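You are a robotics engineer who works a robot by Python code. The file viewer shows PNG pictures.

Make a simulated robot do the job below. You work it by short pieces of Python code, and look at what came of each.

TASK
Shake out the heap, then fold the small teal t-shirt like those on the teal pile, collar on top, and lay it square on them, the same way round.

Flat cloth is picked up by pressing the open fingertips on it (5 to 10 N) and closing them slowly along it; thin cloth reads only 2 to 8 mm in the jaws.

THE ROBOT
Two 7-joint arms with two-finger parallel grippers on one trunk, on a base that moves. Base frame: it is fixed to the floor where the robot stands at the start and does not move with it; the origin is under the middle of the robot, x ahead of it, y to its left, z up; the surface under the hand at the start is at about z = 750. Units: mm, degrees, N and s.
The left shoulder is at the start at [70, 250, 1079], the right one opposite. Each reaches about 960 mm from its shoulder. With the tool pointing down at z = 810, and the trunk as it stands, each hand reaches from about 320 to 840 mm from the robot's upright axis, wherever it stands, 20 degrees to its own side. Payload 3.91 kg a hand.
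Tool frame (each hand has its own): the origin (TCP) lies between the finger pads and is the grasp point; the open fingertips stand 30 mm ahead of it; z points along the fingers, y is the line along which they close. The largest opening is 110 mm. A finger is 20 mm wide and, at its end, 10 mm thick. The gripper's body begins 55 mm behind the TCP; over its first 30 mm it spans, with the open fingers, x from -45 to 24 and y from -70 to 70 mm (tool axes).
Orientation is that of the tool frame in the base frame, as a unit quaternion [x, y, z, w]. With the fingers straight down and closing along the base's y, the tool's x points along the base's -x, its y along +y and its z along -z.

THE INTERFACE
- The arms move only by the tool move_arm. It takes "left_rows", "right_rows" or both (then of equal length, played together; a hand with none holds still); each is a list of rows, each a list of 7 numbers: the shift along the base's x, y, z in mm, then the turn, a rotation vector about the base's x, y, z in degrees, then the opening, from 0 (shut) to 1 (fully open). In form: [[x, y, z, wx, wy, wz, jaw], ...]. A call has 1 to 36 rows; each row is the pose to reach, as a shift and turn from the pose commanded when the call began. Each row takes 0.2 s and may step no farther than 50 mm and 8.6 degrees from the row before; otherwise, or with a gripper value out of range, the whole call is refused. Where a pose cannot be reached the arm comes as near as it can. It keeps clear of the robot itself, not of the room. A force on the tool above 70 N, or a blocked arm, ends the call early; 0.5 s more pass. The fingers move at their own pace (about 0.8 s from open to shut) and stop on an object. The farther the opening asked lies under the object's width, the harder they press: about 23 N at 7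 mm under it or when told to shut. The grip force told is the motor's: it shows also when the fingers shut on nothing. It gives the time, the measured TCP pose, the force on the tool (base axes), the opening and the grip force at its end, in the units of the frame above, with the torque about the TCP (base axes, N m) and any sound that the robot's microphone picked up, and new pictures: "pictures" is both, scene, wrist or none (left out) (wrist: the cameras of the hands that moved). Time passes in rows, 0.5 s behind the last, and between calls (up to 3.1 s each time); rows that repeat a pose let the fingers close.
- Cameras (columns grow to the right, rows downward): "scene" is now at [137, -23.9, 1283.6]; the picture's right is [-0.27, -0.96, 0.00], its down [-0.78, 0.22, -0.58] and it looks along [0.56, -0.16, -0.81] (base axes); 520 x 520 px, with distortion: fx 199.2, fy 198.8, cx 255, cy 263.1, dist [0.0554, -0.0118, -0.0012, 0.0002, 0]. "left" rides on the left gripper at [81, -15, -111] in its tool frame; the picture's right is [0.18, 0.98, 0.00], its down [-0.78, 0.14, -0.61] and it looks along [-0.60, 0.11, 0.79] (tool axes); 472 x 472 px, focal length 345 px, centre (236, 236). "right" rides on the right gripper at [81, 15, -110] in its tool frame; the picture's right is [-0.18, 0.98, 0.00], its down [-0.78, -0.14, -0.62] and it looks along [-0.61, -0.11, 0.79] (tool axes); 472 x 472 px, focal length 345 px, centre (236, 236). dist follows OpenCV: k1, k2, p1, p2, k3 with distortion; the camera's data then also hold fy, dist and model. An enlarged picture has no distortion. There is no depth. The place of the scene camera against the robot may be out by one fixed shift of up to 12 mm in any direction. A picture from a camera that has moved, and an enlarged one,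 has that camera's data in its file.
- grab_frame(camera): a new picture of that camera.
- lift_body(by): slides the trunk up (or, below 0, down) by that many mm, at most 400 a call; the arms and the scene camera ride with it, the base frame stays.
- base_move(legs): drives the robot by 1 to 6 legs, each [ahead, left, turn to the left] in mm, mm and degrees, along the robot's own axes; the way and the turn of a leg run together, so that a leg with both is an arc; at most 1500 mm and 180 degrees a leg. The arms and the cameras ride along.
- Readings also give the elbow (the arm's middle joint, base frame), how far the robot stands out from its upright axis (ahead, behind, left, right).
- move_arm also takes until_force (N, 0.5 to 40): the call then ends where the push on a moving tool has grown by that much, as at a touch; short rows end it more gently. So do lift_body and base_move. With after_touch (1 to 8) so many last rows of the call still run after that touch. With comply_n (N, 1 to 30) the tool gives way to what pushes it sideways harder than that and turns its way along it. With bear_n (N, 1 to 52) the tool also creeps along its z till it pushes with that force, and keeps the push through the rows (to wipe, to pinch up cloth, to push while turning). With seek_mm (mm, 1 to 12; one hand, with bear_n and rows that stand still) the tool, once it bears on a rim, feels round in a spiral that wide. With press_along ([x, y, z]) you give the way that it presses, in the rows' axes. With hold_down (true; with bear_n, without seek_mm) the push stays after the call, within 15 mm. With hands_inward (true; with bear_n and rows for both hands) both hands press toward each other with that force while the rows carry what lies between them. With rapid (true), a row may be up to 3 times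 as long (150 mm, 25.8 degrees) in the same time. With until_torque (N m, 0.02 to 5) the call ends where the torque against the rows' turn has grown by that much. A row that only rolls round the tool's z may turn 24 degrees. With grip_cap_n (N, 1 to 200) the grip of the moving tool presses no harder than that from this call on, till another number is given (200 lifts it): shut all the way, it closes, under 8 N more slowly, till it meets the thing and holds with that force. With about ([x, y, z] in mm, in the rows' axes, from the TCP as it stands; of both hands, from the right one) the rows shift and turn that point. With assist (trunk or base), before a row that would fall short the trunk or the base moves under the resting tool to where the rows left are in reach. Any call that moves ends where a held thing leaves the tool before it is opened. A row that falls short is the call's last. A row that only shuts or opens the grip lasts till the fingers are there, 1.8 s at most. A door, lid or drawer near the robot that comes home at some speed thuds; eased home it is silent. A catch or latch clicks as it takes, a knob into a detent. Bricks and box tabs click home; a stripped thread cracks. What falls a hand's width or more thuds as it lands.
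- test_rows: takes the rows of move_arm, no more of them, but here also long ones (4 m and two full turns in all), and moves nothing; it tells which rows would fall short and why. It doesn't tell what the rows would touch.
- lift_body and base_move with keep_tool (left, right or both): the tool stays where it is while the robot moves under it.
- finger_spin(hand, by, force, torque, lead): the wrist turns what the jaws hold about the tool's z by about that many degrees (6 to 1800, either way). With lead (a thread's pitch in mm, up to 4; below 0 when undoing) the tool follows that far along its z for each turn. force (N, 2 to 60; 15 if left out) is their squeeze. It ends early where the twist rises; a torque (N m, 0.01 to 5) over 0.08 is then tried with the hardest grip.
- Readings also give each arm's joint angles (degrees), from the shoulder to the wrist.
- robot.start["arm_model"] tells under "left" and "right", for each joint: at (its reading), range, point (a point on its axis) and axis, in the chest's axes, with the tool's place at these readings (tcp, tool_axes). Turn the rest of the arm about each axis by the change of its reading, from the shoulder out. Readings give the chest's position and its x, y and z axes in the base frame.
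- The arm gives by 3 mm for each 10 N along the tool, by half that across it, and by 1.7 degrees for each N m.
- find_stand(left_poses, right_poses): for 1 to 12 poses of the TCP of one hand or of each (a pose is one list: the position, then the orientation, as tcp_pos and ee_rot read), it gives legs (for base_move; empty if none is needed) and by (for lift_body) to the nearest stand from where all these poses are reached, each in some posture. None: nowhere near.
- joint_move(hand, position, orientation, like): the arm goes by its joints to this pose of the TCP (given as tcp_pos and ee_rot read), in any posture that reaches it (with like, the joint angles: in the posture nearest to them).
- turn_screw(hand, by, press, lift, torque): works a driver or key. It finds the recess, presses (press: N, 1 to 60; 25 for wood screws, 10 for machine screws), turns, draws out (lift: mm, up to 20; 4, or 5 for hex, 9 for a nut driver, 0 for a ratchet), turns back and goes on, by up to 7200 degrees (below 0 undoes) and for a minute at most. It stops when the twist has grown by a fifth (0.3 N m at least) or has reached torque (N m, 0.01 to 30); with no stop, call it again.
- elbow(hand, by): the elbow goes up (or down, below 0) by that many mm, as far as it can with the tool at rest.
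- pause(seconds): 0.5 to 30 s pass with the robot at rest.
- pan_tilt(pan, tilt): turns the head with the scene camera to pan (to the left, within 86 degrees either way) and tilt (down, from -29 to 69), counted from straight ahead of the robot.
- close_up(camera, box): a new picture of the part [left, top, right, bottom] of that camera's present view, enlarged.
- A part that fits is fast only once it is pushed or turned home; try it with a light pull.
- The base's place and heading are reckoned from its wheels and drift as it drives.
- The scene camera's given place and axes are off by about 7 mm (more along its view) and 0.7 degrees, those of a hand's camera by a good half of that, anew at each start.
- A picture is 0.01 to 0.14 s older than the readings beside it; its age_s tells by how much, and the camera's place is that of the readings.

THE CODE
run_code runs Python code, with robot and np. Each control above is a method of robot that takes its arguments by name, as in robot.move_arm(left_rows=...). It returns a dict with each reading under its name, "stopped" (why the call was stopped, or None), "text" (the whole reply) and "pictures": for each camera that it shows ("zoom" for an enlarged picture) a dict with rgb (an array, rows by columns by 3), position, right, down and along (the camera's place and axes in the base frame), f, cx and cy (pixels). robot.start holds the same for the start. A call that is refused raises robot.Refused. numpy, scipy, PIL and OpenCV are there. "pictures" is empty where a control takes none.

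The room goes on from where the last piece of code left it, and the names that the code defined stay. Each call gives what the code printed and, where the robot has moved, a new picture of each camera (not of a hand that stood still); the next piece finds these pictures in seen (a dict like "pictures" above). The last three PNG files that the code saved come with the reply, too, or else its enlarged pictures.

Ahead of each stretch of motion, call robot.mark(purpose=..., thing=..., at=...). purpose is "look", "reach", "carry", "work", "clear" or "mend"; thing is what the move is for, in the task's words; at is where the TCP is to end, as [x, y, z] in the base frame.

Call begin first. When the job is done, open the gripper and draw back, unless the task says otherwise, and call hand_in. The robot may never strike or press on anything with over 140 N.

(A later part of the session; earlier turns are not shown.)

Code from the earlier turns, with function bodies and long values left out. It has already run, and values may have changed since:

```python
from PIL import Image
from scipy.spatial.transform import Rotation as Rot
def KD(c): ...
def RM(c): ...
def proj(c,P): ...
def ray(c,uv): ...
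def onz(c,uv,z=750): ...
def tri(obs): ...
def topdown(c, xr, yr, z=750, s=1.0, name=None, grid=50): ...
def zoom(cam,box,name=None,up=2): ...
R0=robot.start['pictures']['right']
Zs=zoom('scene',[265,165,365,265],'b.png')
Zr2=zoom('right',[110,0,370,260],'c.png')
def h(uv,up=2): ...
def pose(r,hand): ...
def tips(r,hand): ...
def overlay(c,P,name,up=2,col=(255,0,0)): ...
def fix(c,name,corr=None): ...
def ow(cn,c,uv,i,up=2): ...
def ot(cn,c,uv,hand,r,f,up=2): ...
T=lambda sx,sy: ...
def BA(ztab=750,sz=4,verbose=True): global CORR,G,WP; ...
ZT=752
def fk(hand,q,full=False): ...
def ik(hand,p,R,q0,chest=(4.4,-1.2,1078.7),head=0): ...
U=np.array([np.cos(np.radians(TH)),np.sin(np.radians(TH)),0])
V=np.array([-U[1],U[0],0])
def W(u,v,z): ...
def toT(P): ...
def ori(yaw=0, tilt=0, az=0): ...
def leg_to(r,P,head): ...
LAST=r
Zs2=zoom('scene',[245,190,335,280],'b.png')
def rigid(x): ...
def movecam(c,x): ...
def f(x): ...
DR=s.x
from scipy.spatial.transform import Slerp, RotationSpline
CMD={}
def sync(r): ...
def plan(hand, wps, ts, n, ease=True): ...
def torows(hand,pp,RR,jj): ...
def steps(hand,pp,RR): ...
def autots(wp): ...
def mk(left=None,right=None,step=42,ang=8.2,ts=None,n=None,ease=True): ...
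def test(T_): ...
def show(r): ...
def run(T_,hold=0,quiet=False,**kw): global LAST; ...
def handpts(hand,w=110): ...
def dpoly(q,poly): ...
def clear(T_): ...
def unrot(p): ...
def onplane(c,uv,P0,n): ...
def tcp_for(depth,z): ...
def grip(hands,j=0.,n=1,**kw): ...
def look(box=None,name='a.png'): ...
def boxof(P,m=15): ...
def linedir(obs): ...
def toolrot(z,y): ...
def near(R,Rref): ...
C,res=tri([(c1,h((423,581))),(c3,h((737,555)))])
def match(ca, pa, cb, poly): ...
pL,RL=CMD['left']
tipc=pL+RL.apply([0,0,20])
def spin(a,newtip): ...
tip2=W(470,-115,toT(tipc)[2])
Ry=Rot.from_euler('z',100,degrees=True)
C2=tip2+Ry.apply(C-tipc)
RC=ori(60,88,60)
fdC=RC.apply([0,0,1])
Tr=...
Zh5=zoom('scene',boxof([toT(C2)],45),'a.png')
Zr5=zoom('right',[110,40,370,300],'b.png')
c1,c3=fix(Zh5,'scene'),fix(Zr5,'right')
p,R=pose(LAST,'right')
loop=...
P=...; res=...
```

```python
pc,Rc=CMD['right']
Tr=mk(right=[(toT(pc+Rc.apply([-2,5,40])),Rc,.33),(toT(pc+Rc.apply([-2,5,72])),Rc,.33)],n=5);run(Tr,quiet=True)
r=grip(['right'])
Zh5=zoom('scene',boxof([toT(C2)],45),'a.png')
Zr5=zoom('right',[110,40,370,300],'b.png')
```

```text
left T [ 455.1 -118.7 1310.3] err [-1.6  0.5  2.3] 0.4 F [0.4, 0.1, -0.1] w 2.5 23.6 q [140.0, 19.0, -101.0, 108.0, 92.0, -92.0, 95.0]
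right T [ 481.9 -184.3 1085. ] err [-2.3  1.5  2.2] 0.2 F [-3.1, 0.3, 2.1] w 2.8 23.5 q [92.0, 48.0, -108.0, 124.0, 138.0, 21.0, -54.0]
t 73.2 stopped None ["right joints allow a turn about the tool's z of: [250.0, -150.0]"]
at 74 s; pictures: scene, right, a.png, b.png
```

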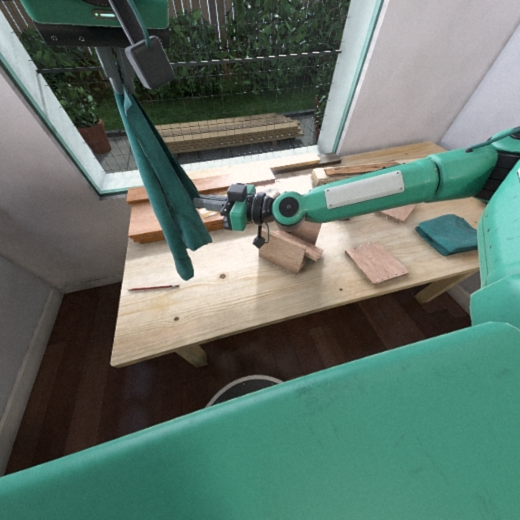

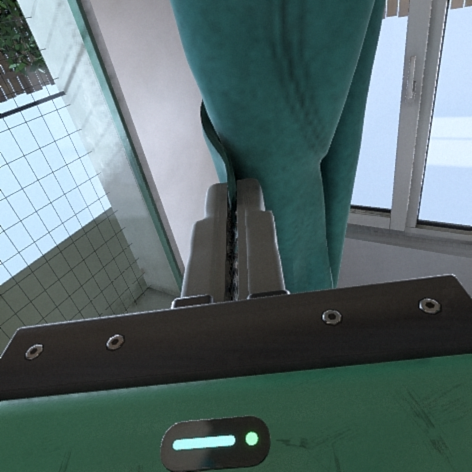

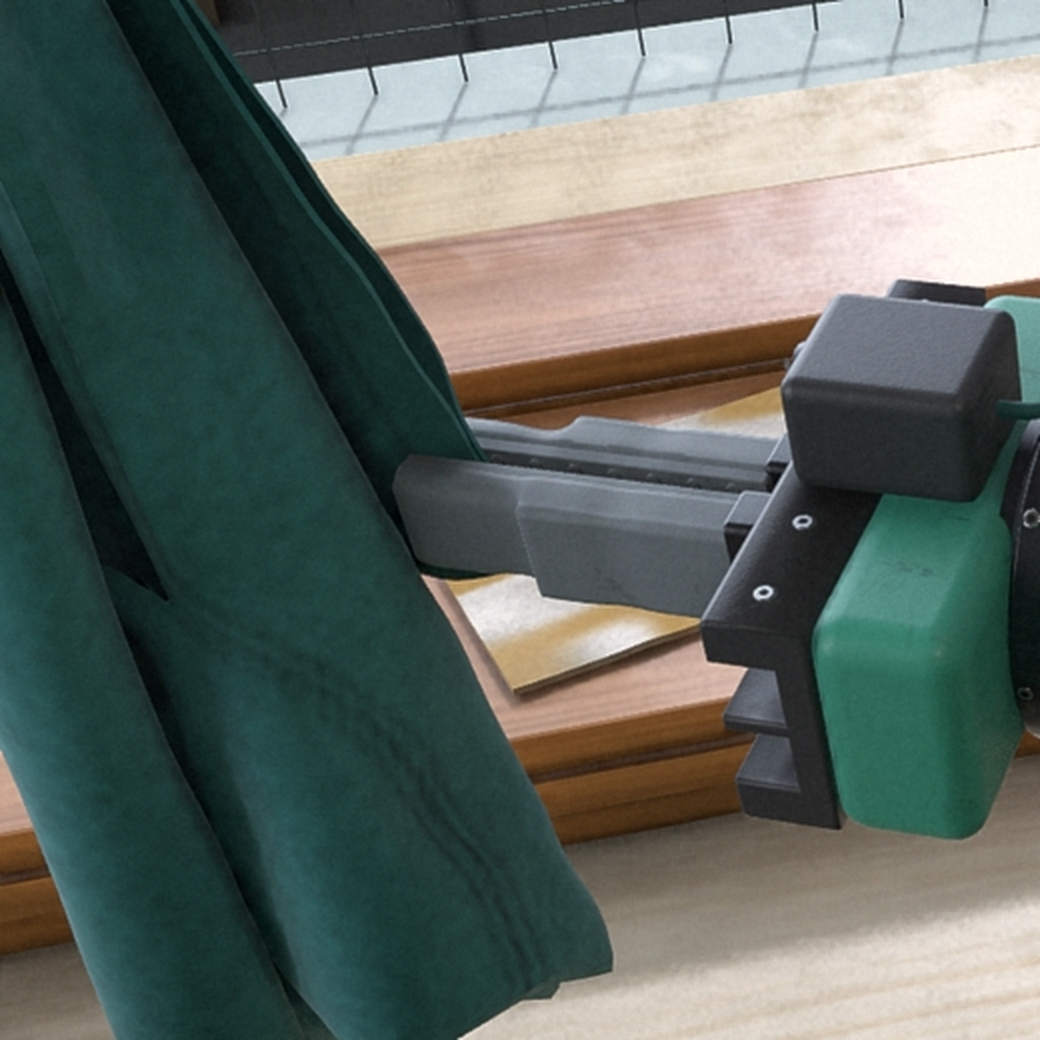

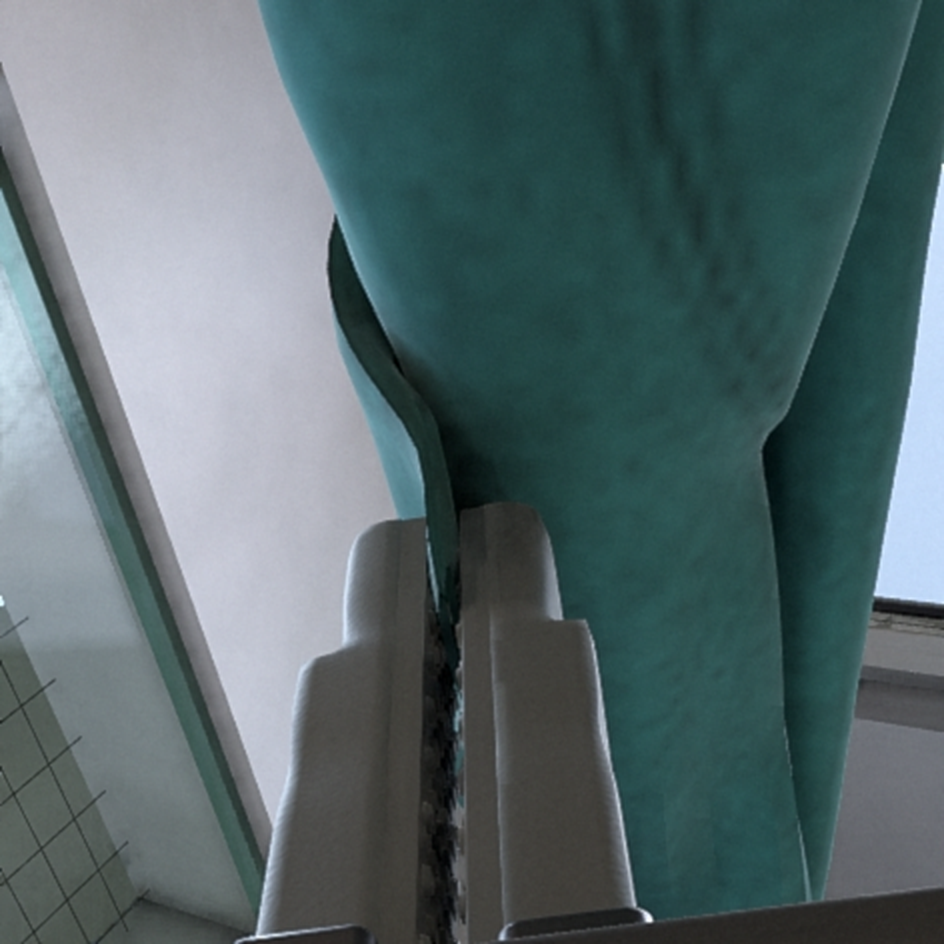

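```python
def gp(hand,d=20): p,R=CMD[hand];return toT(p+R.apply([0,0,d]))
def wp(g,R,j=0,d=20): return (np.array(g,float)-toT(R.apply([0,0,d])),R,j)
def pitch(a): return Rot.from_rotvec(-np.radians(a)*V)   # fingers lean away from the robot
def hold_ori(hand,fwd=15,inw=22,yaw=0):
    s=1 if hand=='right' else -1
    return Rot.from_euler('z',yaw,degrees=True)*pitch(fwd)*ori(90*s,inw,90*s)
gl,gr=gp('left'),gp('right');print(gl,gr,np.linalg.norm(gl-gr))
m0=(gl+gr)/2;d0=(gl-gr)/np.linalg.norm(gl-gr);m1=np.array([450,-165,1265.]);d1=np.array([0,1,0.])
Ls=[];Rs=[]
for k in np.linspace(0,1,7)[1:]:
    d=d0*(1-k)+d1*k;d/=np.linalg.norm(d);m=m0+(m1-m0)*k
    Ls.append(wp(m+d*109,Slerp([0,1],Rot.concatenate([CMD['left'][1],hold_ori('left')]))(k)))
    Rs.append(wp(m-d*109,Slerp([0,1],Rot.concatenate([CMD['right'][1],hold_ori('right')]))(k)))
Tr=mk(left=Ls,right=Rs);test(Tr);clear(Tr)
```

```text
[ 470.   -115.   1293.86] [ 493.95 -168.89 1082.06] 219.85628833151478
16 rows: every row is in reach
left stand clearance 435 body lowest z 1296 boards 517
right stand clearance 122 body lowest z 988 boards 331
hand to hand 165
at 74 s; pictures: scene
```

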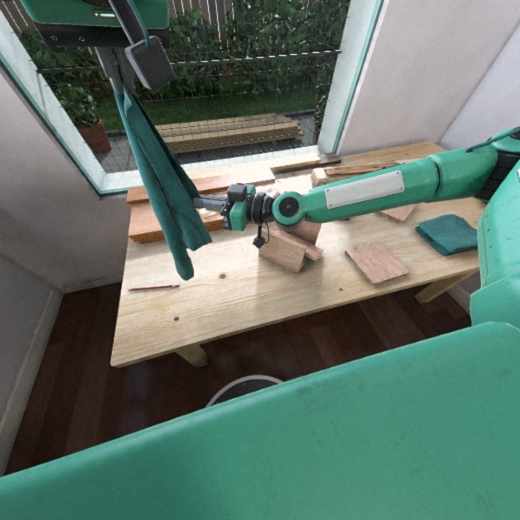

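```python
robot.mark(purpose='work',thing='spread the t-shirt between both hands',at=W(*Rs[-1][0]).tolist())
r=run(Tr)
Zh=zoom('scene',boxof([(450,-380,1280),(450,50,1280),(450,-380,850),(450,50,850)]),'a.png')
```

```text
left T [ 443.2  -46.8 1285.2] err [-2.3  1.4  2.3] 0.2 F [-0.1, -0.1, -0.5] w 2.5 23.3 q [122.0, 43.0, -86.0, 108.0, 116.0, -80.0, -23.0]
right T [ 443.1 -279.6 1284.4] err [-2.4  1.5  1.5] 0.1 F [-1.1, 0.3, -0.1] w 2.8 22.9 q [146.0, 41.0, -117.0, 108.0, 132.0, -65.0, -35.0]
t 78.1 stopped None ["left joints allow a turn about the tool's z of: [150.0, -230.0]", "right joints allow a turn about the tool's z of: [230.0, -150.0]"]
at 79 s; pictures: scene, right, left, a.png
```

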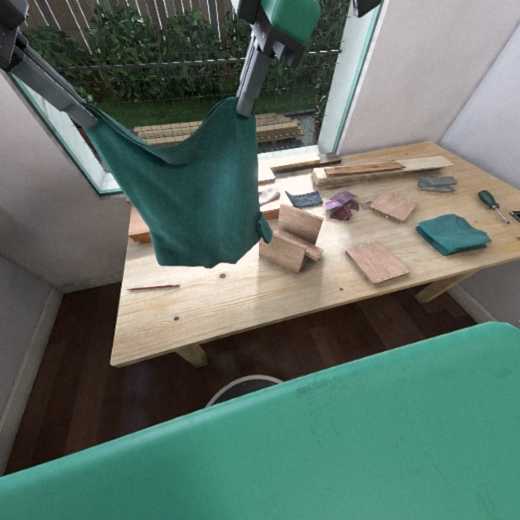

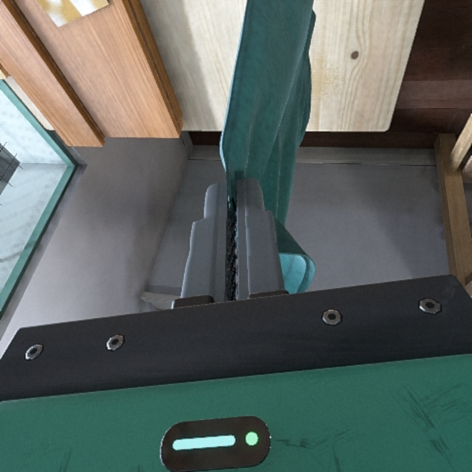

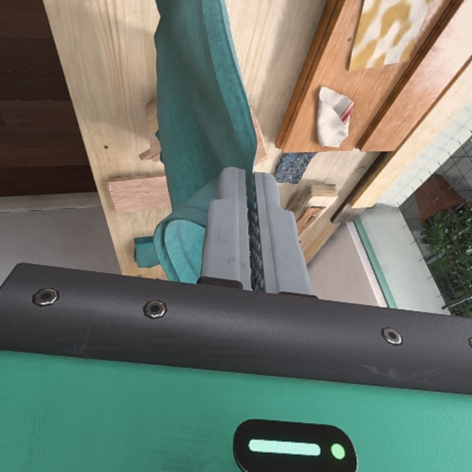

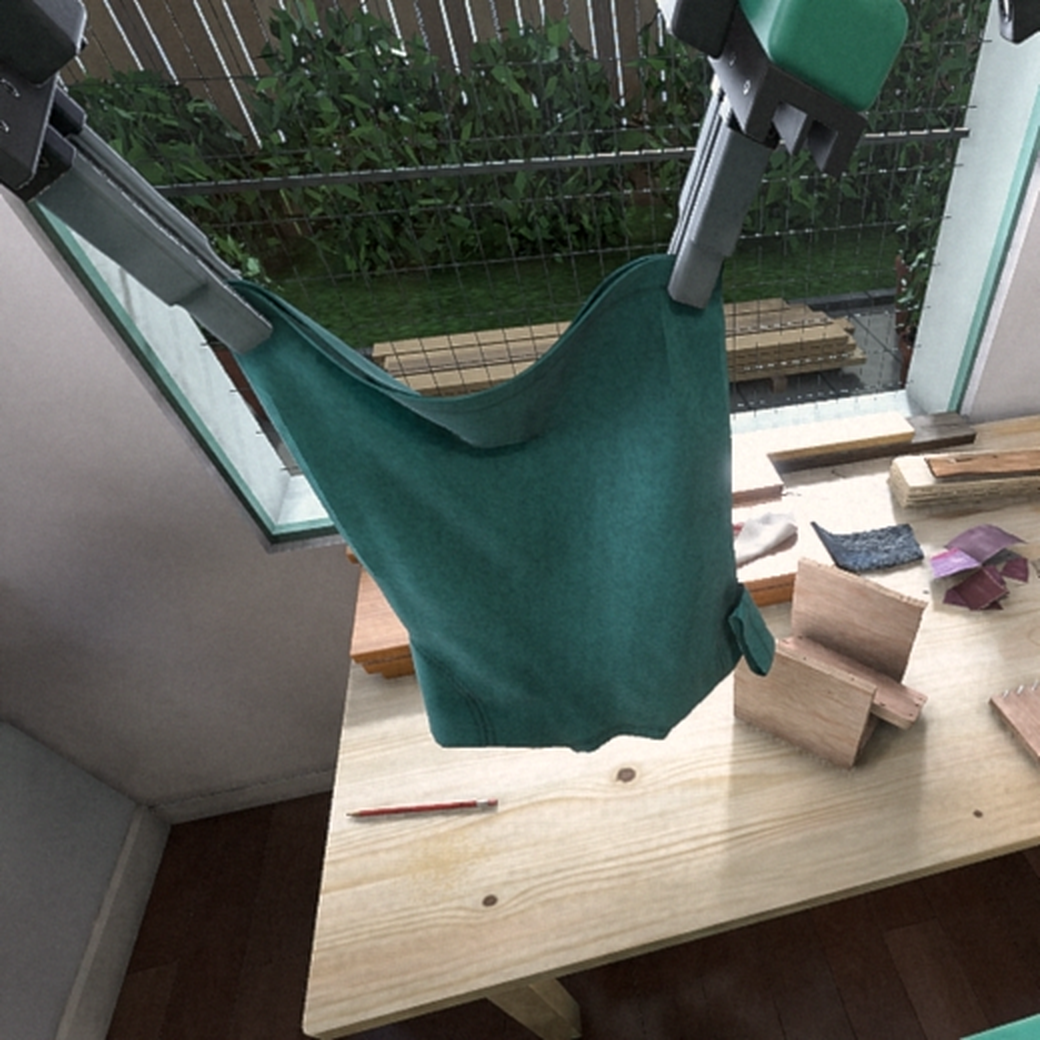

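```python
Zh6=zoom('scene',[148,175,278,305],'a.png')
def enh(n,g=.6):
    a=np.array(Image.open(n)).astype(float)/255;Image.fromarray((np.clip(a*2.0,0,1)**.8*255).astype(np.uint8)).save(n)
enh('a.png')
Zh7=zoom('scene',[165,220,250,305],'b.png');enh('b.png')
Zh8=zoom('scene',[220,190,290,260],'c.png');enh('c.png')
```

```text
at 81 s; pictures: a.png, b.png, c.png
```

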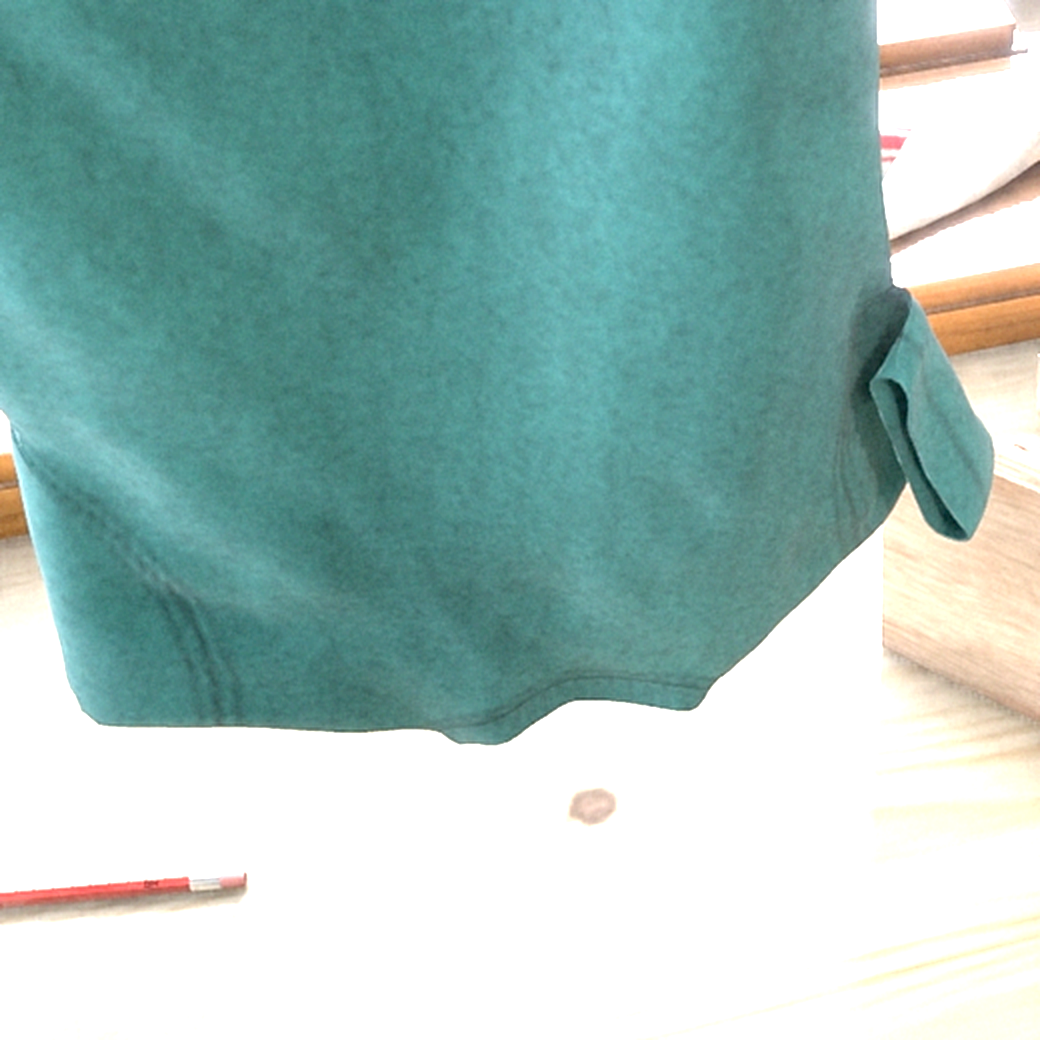

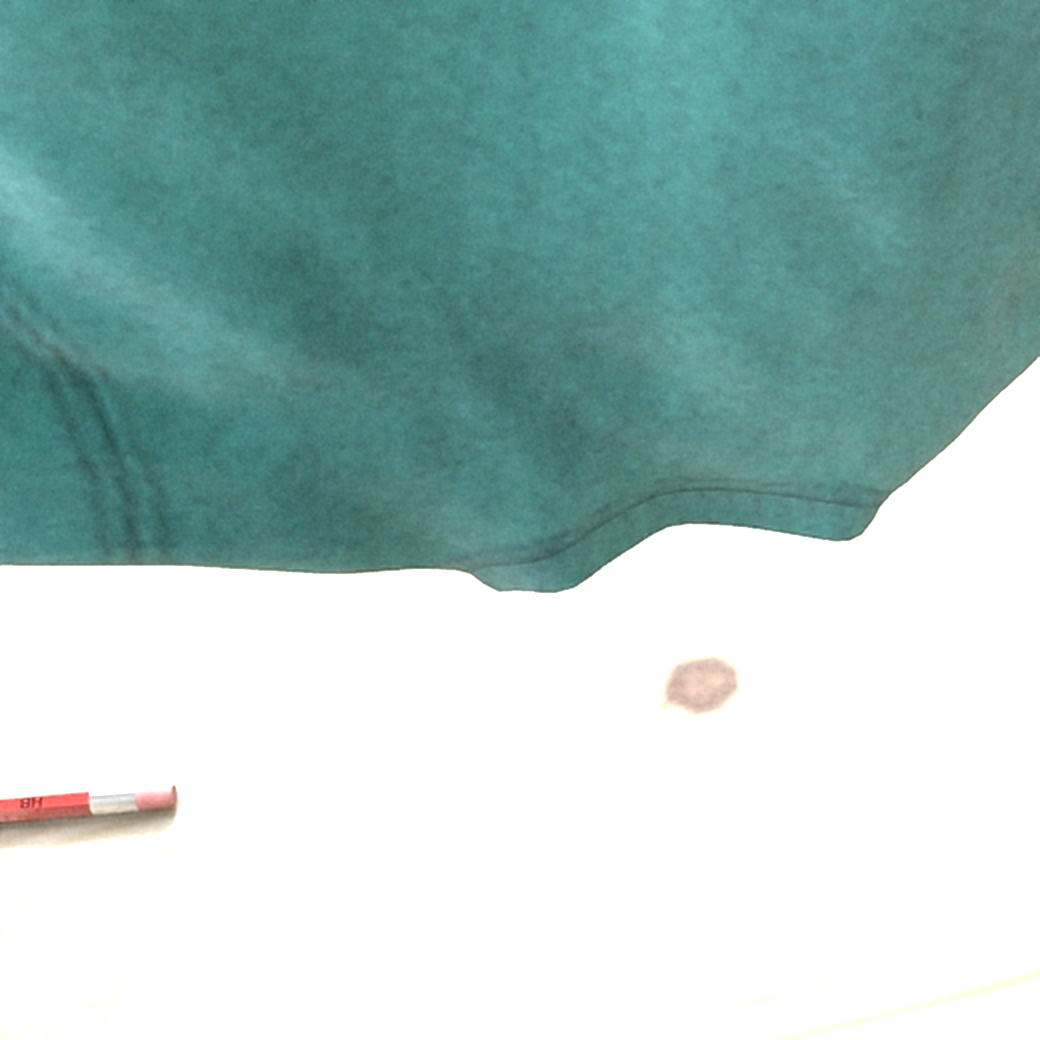

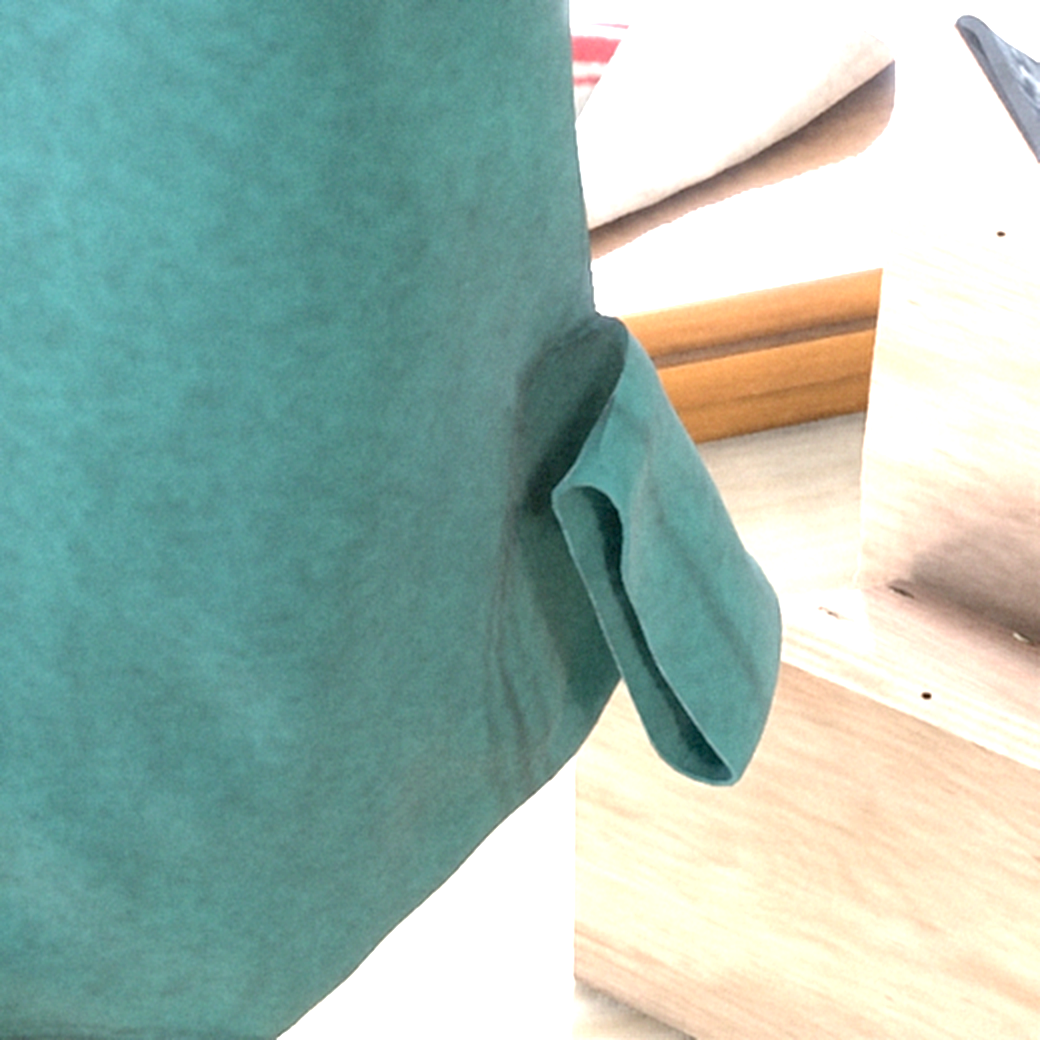

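```python
robot.mark(purpose='work',thing='shake out the t-shirt',at=W(450,-290,1285).tolist())
gl,gr=gp('left'),gp('right')
Tr=mk(left=[wp(gl+[0,17,0],CMD['left'][1])],right=[wp(gr-[0,17,0],CMD['right'][1])],n=5,ease=False)
r=run(Tr,until_force=2.5);print(gp('left'),gp('right'))
Zh=zoom('scene',boxof([(450,-380,1280),(450,50,1280),(450,-380,850),(450,50,850)]),'a.png')
```

```text
left T [ 443.1  -29.9 1284.9] err [-2.3  1.2  2. ] 0.2 F [-0.1, -0.5, -0.7] w 2.5 23.4 q [122.0, 45.0, -86.0, 109.0, 116.0, -81.0, -24.0]
right T [ 443.4 -297.1 1284.6] err [-2.   1.1  1.7] 0.1 F [-0.9, 0.6, 0.4] w 2.8 23.0 q [147.0, 43.0, -118.0, 109.0, 132.0, -65.0, -37.0]
t 82.5 stopped None ["left joints allow a turn about the tool's z of: [150.0, -230.0]", "right joints allow a turn about the tool's z of: [230.0, -140.0]"]
[ 450.  -39. 1265.] [ 450. -291. 1265.]
at 83 s; pictures: scene, right, left, a.png
```

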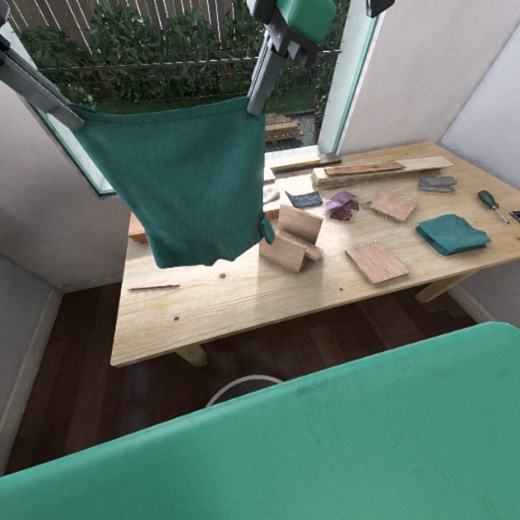

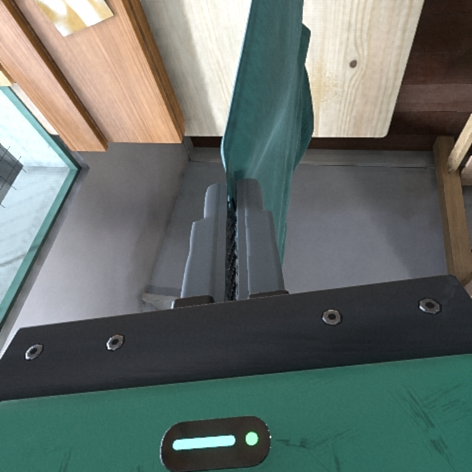

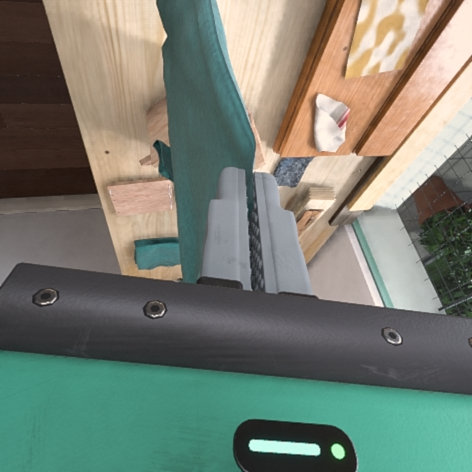

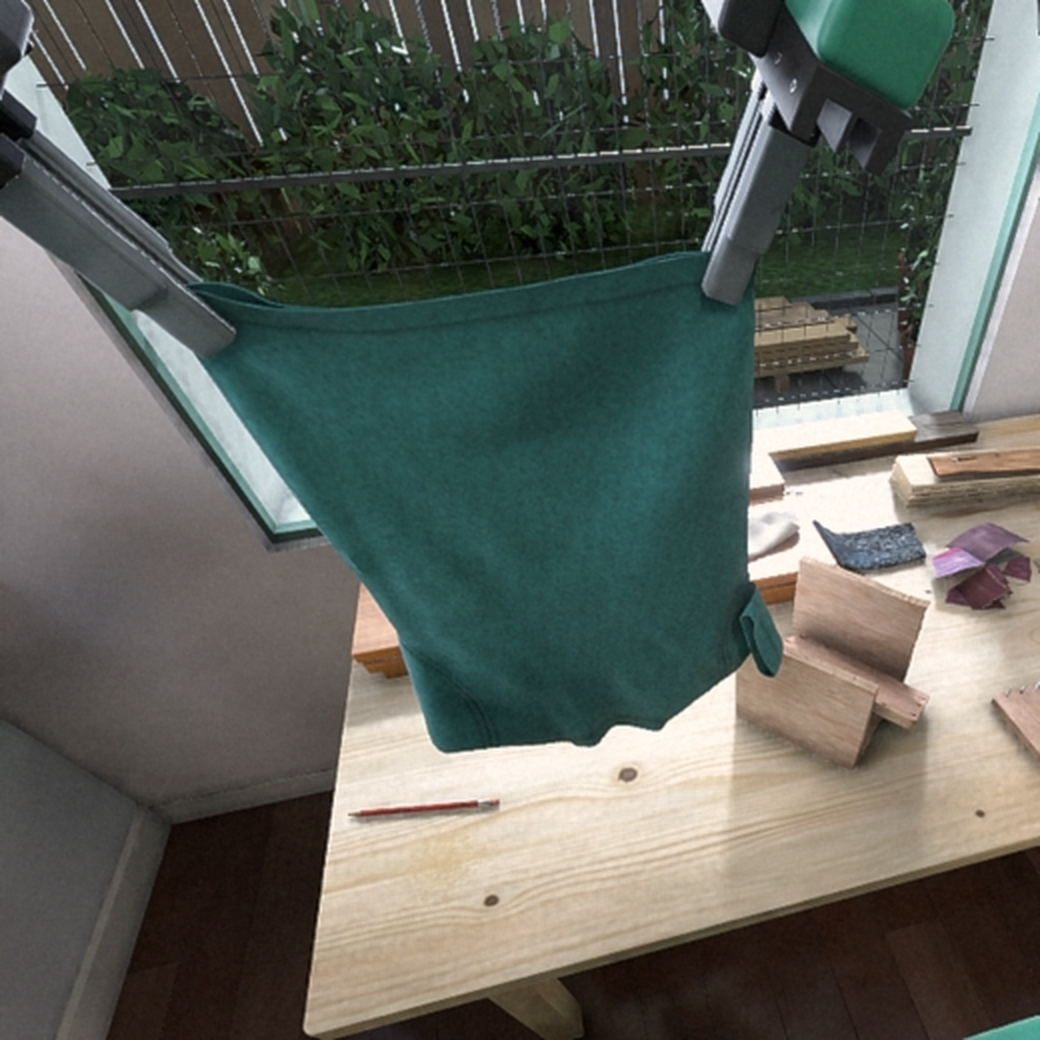

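```python
def both(seq,half=125,vc=-165,jaw=0,inw=22):
    # seq of (u,z,fwd) for the grip points
    T_={}
    for hd,s in(('left',1),('right',-1)):
        ws=[wp([u,vc+s*half,z],hold_ori(hd,f,inw),jaw) for u,z,f in seq]
        T_[hd]=(np.array([W(*w[0]) for w in ws]),Rot.concatenate([w[1] for w in ws]),np.array([w[2] for w in ws],float))
    return T_
seq=[(440,1310,20),(440,1370,28),(400,1270,12),(400,1270,12),(450,1375,30),(400,1270,12),(400,1270,12),(450,1375,30),(410,1270,14),(410,1265,15),(410,1265,15)]
Tr=both(seq);print([steps(k,*v[:2]) for k,v in Tr.items()]);test(Tr)
```

```text
[(np.float64(112.16237302182665), np.float64(17.999999999999996)), (np.float64(112.16237302182664), np.float64(17.999999999999996))]
11 rows: every row is in reach
at 83 s; pictures: scene
```

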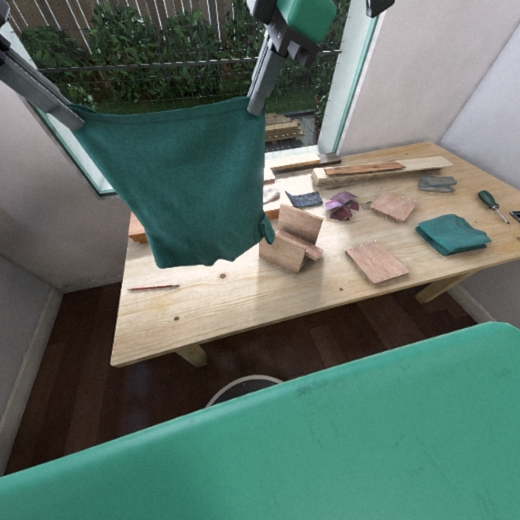

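```python
r=run(Tr,rapid=True)
Zh=zoom('scene',boxof([(410,-380,1280),(410,50,1280),(410,-380,850),(410,50,850)]),'a.png')
```

```text
left T [ 403.3  -31.  1285.4] err [-2.1  1.2  2.5] 0.2 F [-0.2, -0.1, -0.6] w 2.5 23.0 q [124.0, 47.0, -85.0, 114.0, 118.0, -81.0, -20.0]
right T [ 403.  -295.3 1285. ] err [-2.5  1.8  2.1] 0.1 F [-0.8, 0.3, 0.1] w 2.8 23.5 q [148.0, 46.0, -114.0, 115.0, 130.0, -67.0, -31.0]
t 86.0 stopped None ["left joints allow a turn about the tool's z of: [160.0, -220.0]", "right joints allow a turn about the tool's z of: [150.0, -150.0]"]
at 87 s; pictures: scene, right, left, a.png
```

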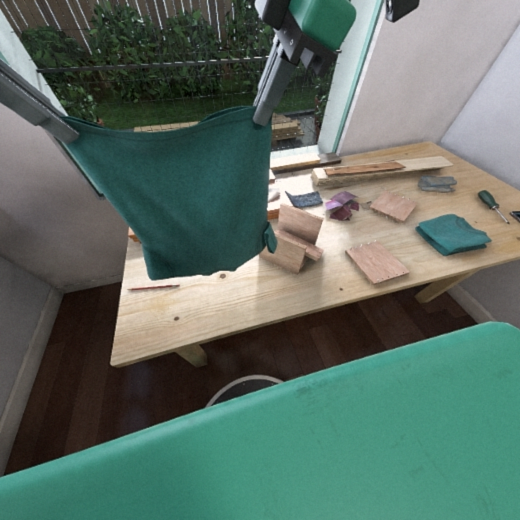

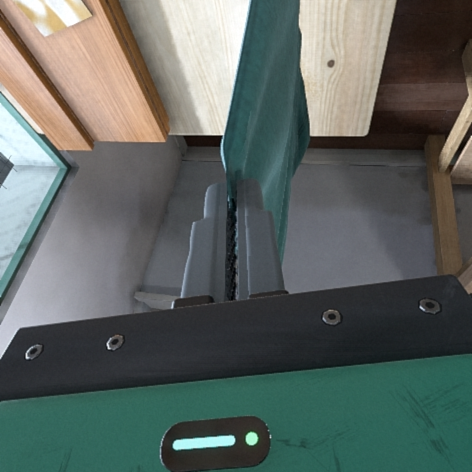

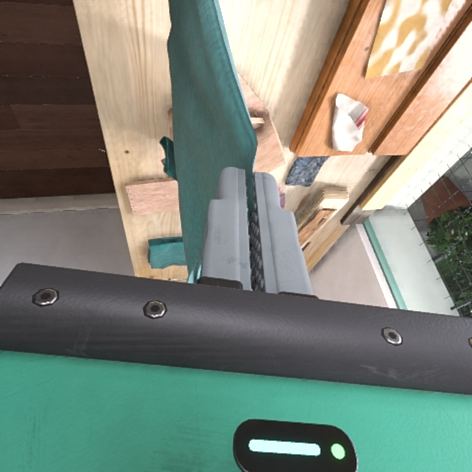

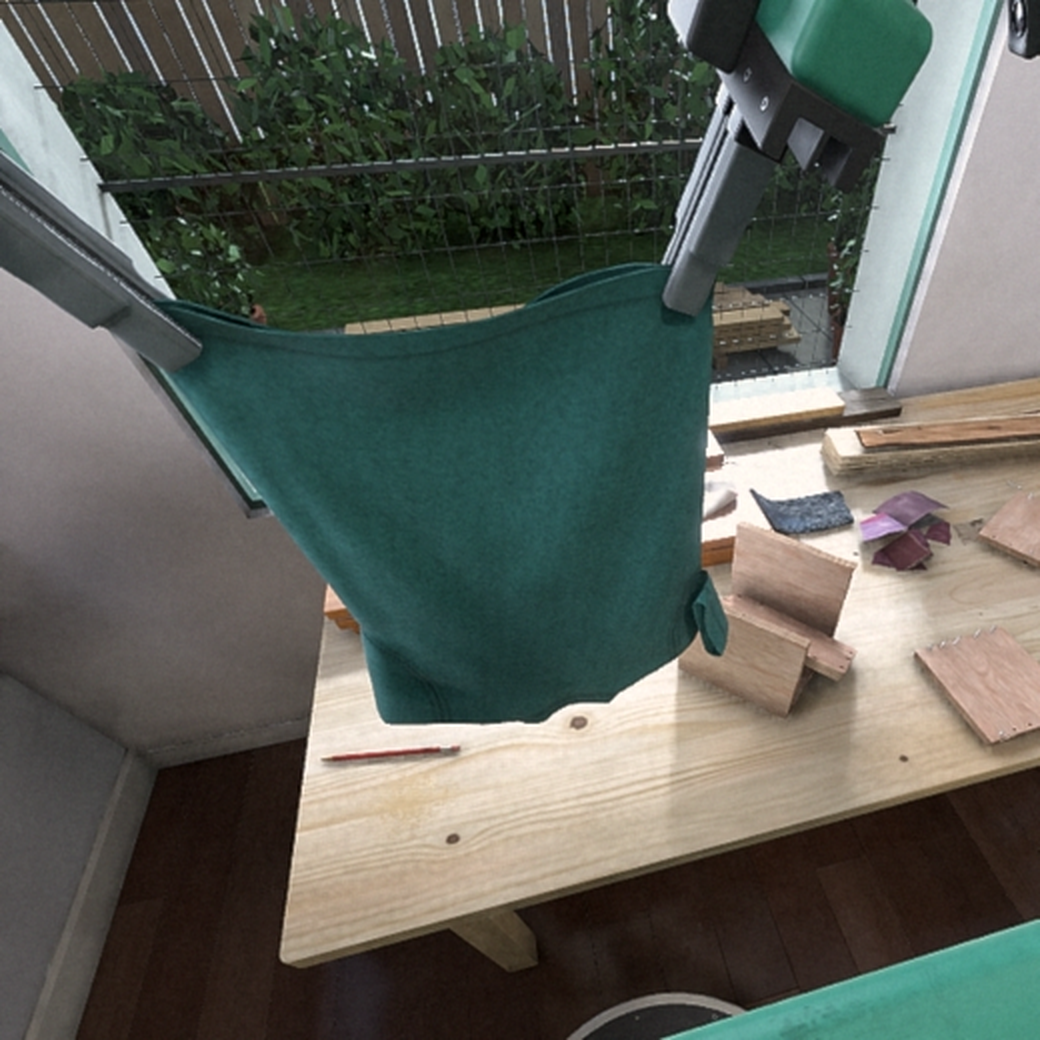

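```python
c=fix(Zh,'scene')
for n,q in[('collar',(540,722)),('collarR',(610,701)),('L sleeve low',(385,722)),('L armpit',(361,636)),('R armpit',(703,570)),('R shoulder',(680,653)),('L shoulder',(437,722)),('Rsleeve low',(720,654))]:
    print(n,toT(onplane(c,h(q),W(418,0,0),U)))
for n,q in[('pencil end',(459,749)),('pencil tip',(322,759)),('stand R foot',(787,714)),('knot',(578,722)),('knot2',(453,838)),('table corner',(283,962)),('edge',(1039,752)),('edge',(600,873))]:
    print(n,toT(onz(c,[h(q)],ZT+(4 if 'pencil' in n else 0))))
print(toT(onz(fix(Zs2,'scene'),[h((159,762)),h((611,977)),h((0,388)),h((380,322))],ZT)))
```

```text
collar [ 418.   -139.13  882.91]
collarR [ 418.   -215.22  892.55]
L sleeve low [418.    -4.62 938.01]
L armpit [ 418.    -31.72 1050.06]
R armpit [ 418.   -311.26 1050.92]
R shoulder [ 418.   -291.83  947.07]
L shoulder [418.   -46.3  920.94]
Rsleeve low [ 418.   -335.06  931.76]
pencil end [[493.51 -20.07 756.  ]]
pencil tip [[524.91 149.04 756.  ]]
stand R foot [[ 434.23 -448.02  752.  ]]
knot [[ 496.42 -174.46  752.  ]]
knot2 [[375.91  -7.12 752.  ]]
table corner [[287.01 166.06 752.  ]]
edge [[ 294.37 -735.32  752.  ]]
edge [[ 290.74 -164.63  752.  ]]
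[[ 549.88 -329.11  752.  ]
 [ 427.22 -444.01  752.  ]
 [ 745.63 -319.99  752.  ]
 [ 742.06 -474.91  752.  ]]
at 87 s; pictures: none, as the robot has not moved
```

```python
a=movecam(fix(Zr2,'right'),DR);b=fix(Zs2,'scene');b0=movecam(fix(Zs,'scene'),DR)
for n,p1,p2 in[('near top L front',(889,438),(161,447)),('near top L back',(862,474),(180,425)),('near top R front',(292,93),(699,675)),('near top R back',(272,145),(715,651)),('far top L front',(590,856),(407,163)),('far top L back',(572,879),(422,145)),('far top R front',(90,645),(901,346)),('plate R near',(100,62),(858,788)),('plate R far',(64,405),(911,691)),('screw',(608,553),(357,478)),('screw2',(533,630),(415,459))]:
    p,res=tri([(a,h(p1)),(b,h(p2))]);print(n,toT(p).round(0),np.round(res,1))
p,res=tri([(a,h((754,424))),(movecam(fix(R0,'right'),DR),h((636,233)))]) if False else (None,None)
for z in(810,830,850): print(z,toT(onz(a,[h((754,424)),h((556,645))],z)).round(0).tolist())
# hand outline against the model
s=robot.grab_frame(camera='scene')['pictures']['scene']
Zk=zoom('scene',[230,0,430,200])
p,R=pose(LAST,'right');overlay(fix(Zk,'scene'),p+R.apply(handpts('right',3)),'a.png')
```

```text
near top L front [ 548. -328.  900.] [0.1 0.1]
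near top L back [ 556. -336.  900.] [0.2 0.2]
near top R front [ 426. -442.  901.] [0.1 0.1]
near top R back [ 434. -451.  900.] [0.2 0.2]
far top L front [ 653. -440.  901.] [0.8 0.8]
far top L back [ 661. -448.  900.] [0.6 0.6]
far top R front [ 532. -555.  899.] [0. 0.]
plate R near [ 407. -490.  860.] [0.2 0.2]
plate R far [ 494. -575.  775.] [0. 0.]
screw [ 588. -407.  830.] [0.3 0.3]
screw2 [ 624. -444.  795.] [0. 0.]
810 [[569.0, -351.0, 810.0], [625.0, -436.0, 810.0]]
830 [[561.0, -353.0, 830.0], [614.0, -434.0, 830.0]]
850 [[553.0, -355.0, 850.0], [604.0, -432.0, 850.0]]
at 89 s; pictures: a.png
```

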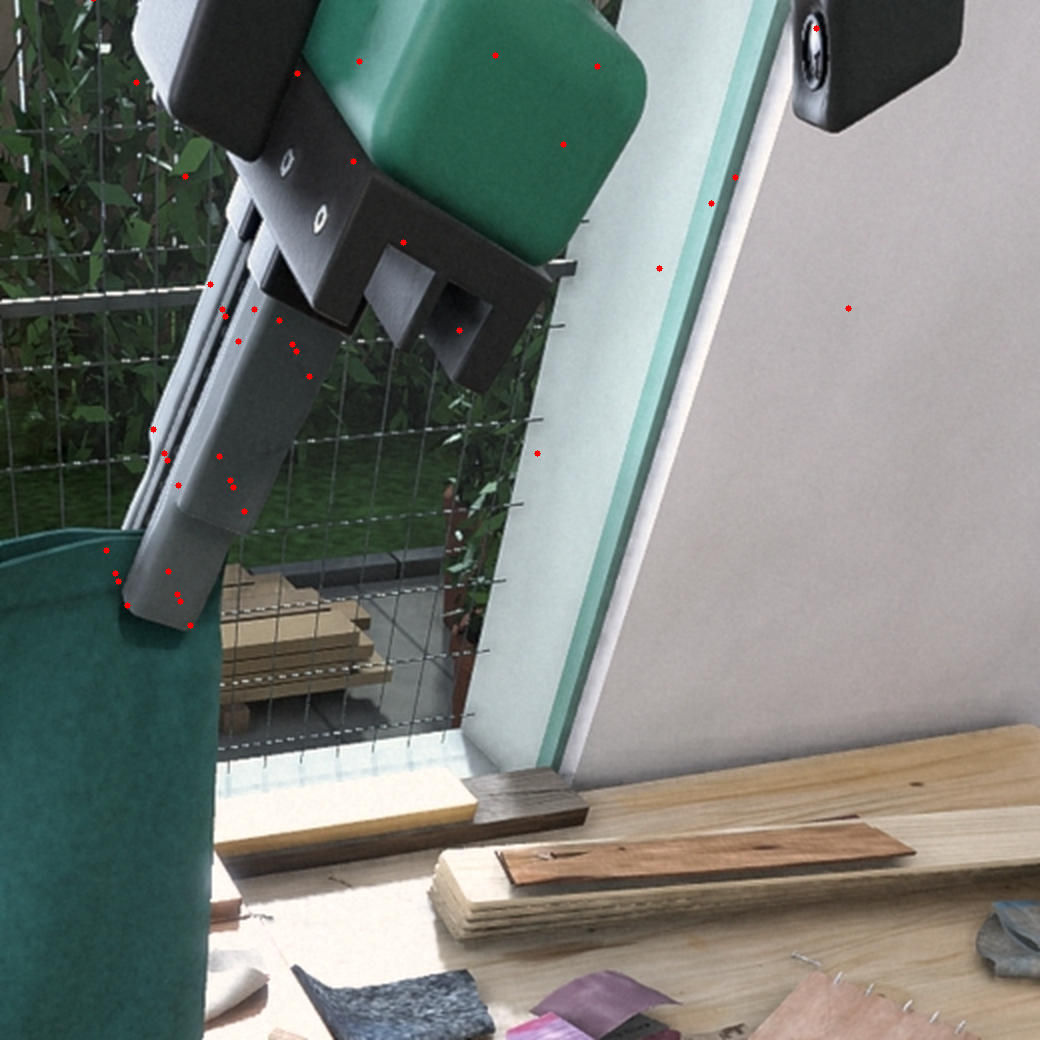

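```python
def handpts(hand,w=110):
    s=1 if hand=='right' else -1
    pts=[[x,sy*(w/2+d),z] for x in(-10,10) for sy in(-1,1) for d in(0,10) for z in(30,0,-30)]
    pts+=[[x,y,z] for x in(-25,25) for y in(-72,-48,-24,0,24,48,72) for z in(-55,-85,-115)]
    pts+=[[-46,y,z] for y in(-22,22) for z in(-65,-90,-115)]
    pts+=[[x,15*s+y,z] for x,z in[(68,-122),(94,-96),(120,-125),(92,-152)] for y in(-20,20)]
    pts+=[[48*np.cos(a),48*np.sin(a),z] for a in np.arange(0,6.2,.785) for z in(-140,-190,-235)]
    return np.array(pts,float)
STAND=np.array([[548,-328],[426,-442],[405,-490],[494,-578],[540,-563],[661,-448]],float)
def two(seq,half=125.5,jaw=0):
    # seq of (u,vc,z,fwd,inwL,inwR)
    return dict(left=[wp([u,vc+half,z],hold_ori('left',f,a),jaw) for u,vc,z,f,a,b in seq],right=[wp([u,vc-half,z],hold_ori('right',f,b),jaw) for u,vc,z,f,a,b in seq])
Tr=mk(**two([(290,-105,1215,-8,22,22),(228,-72,1120,-18,22,22),(225,-70,1030,-18,22,22)]),step=32);test(Tr);clear(Tr)
sv=dict(CMD)
for hd in CMD: CMD[hd]=(Tr[hd][0][-1],Tr[hd][1][-1])
T2=mk(**two([(300,-120,1035,-18,22,18),(380,-165,1030,-18,22,10),(470,-168,990,-20,20,2),(560,-165,890,-22,15,-6),(610,-163,815,-22,12,-8),(626,-163,768,-22,12,-8)]));clear(T2)
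CMD.update(sv)
test({hd:(np.vstack([Tr[hd][0],T2[hd][0]]),Rot.concatenate([Tr[hd][1],T2[hd][1]]),np.r_[Tr[hd][2],T2[hd][2]]) for hd in Tr})
```

```text
15 rows: every row is in reach
left stand clearance 475 body lowest z 1065 boards 491
right stand clearance 272 body lowest z 1065 boards 491
hand to hand 224
left stand clearance 273 body lowest z 804 boards 13
right stand clearance 26 body lowest z 807 boards 13
hand to hand 163
33 rows: every row is in reach
at 89 s; pictures: scene
```

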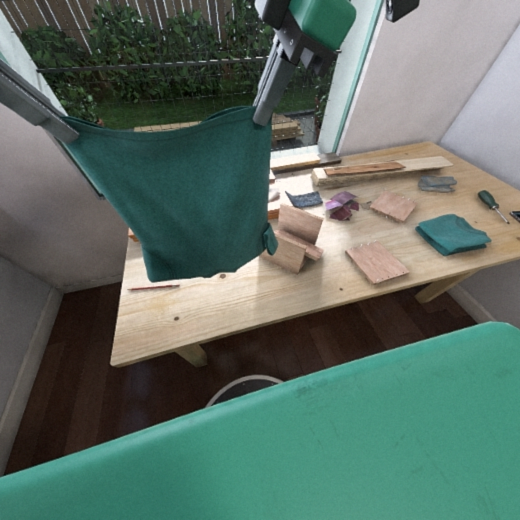

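```python
robot.mark(purpose='carry',thing='lay the t-shirt flat on the table',at=W(626,-290,788).tolist())
T1=Tr
sv=dict(CMD)
for hd in CMD: CMD[hd]=(T1[hd][0][-1],T1[hd][1][-1])
T2=mk(**two([(265,-85,1032,-18,22,20),(325,-140,1035,-18,22,16),(390,-172,1030,-18,22,10)]),step=22)
CMD.update(sv)
def cat(*Ts): return {hd:(np.vstack([t[hd][0] for t in Ts]),Rot.concatenate([t[hd][1] for t in Ts]),np.concatenate([t[hd][2] for t in Ts])) for hd in Ts[0]}
r=run(cat(T1,T2))
Zh=zoom('scene',boxof([(400,-400,1050),(400,70,1050),(270,-400,650),(270,70,650)]),'a.png')
```

```text
left T [ 394.5  -37.3 1050. ] err [-1.5  1.5  2.4] 0.1 F [-0.3, -0.3, -0.7] w 2.5 23.2 q [101.0, 47.0, -97.0, 115.0, 122.0, -74.0, -23.0]
right T [ 394.1 -298.8 1051.1] err [-2.3  1.8  2.4] 0.3 F [0.4, 1.7, 0.2] w 2.8 22.9 q [123.0, 38.0, -122.0, 114.0, 132.0, -71.0, -31.0]
t 95.1 stopped None ["left joints allow a turn about the tool's z of: [160.0, -230.0]", "right joints allow a turn about the tool's z of: [220.0, -150.0]"]
at 95 s; pictures: scene, right, left, a.png
```

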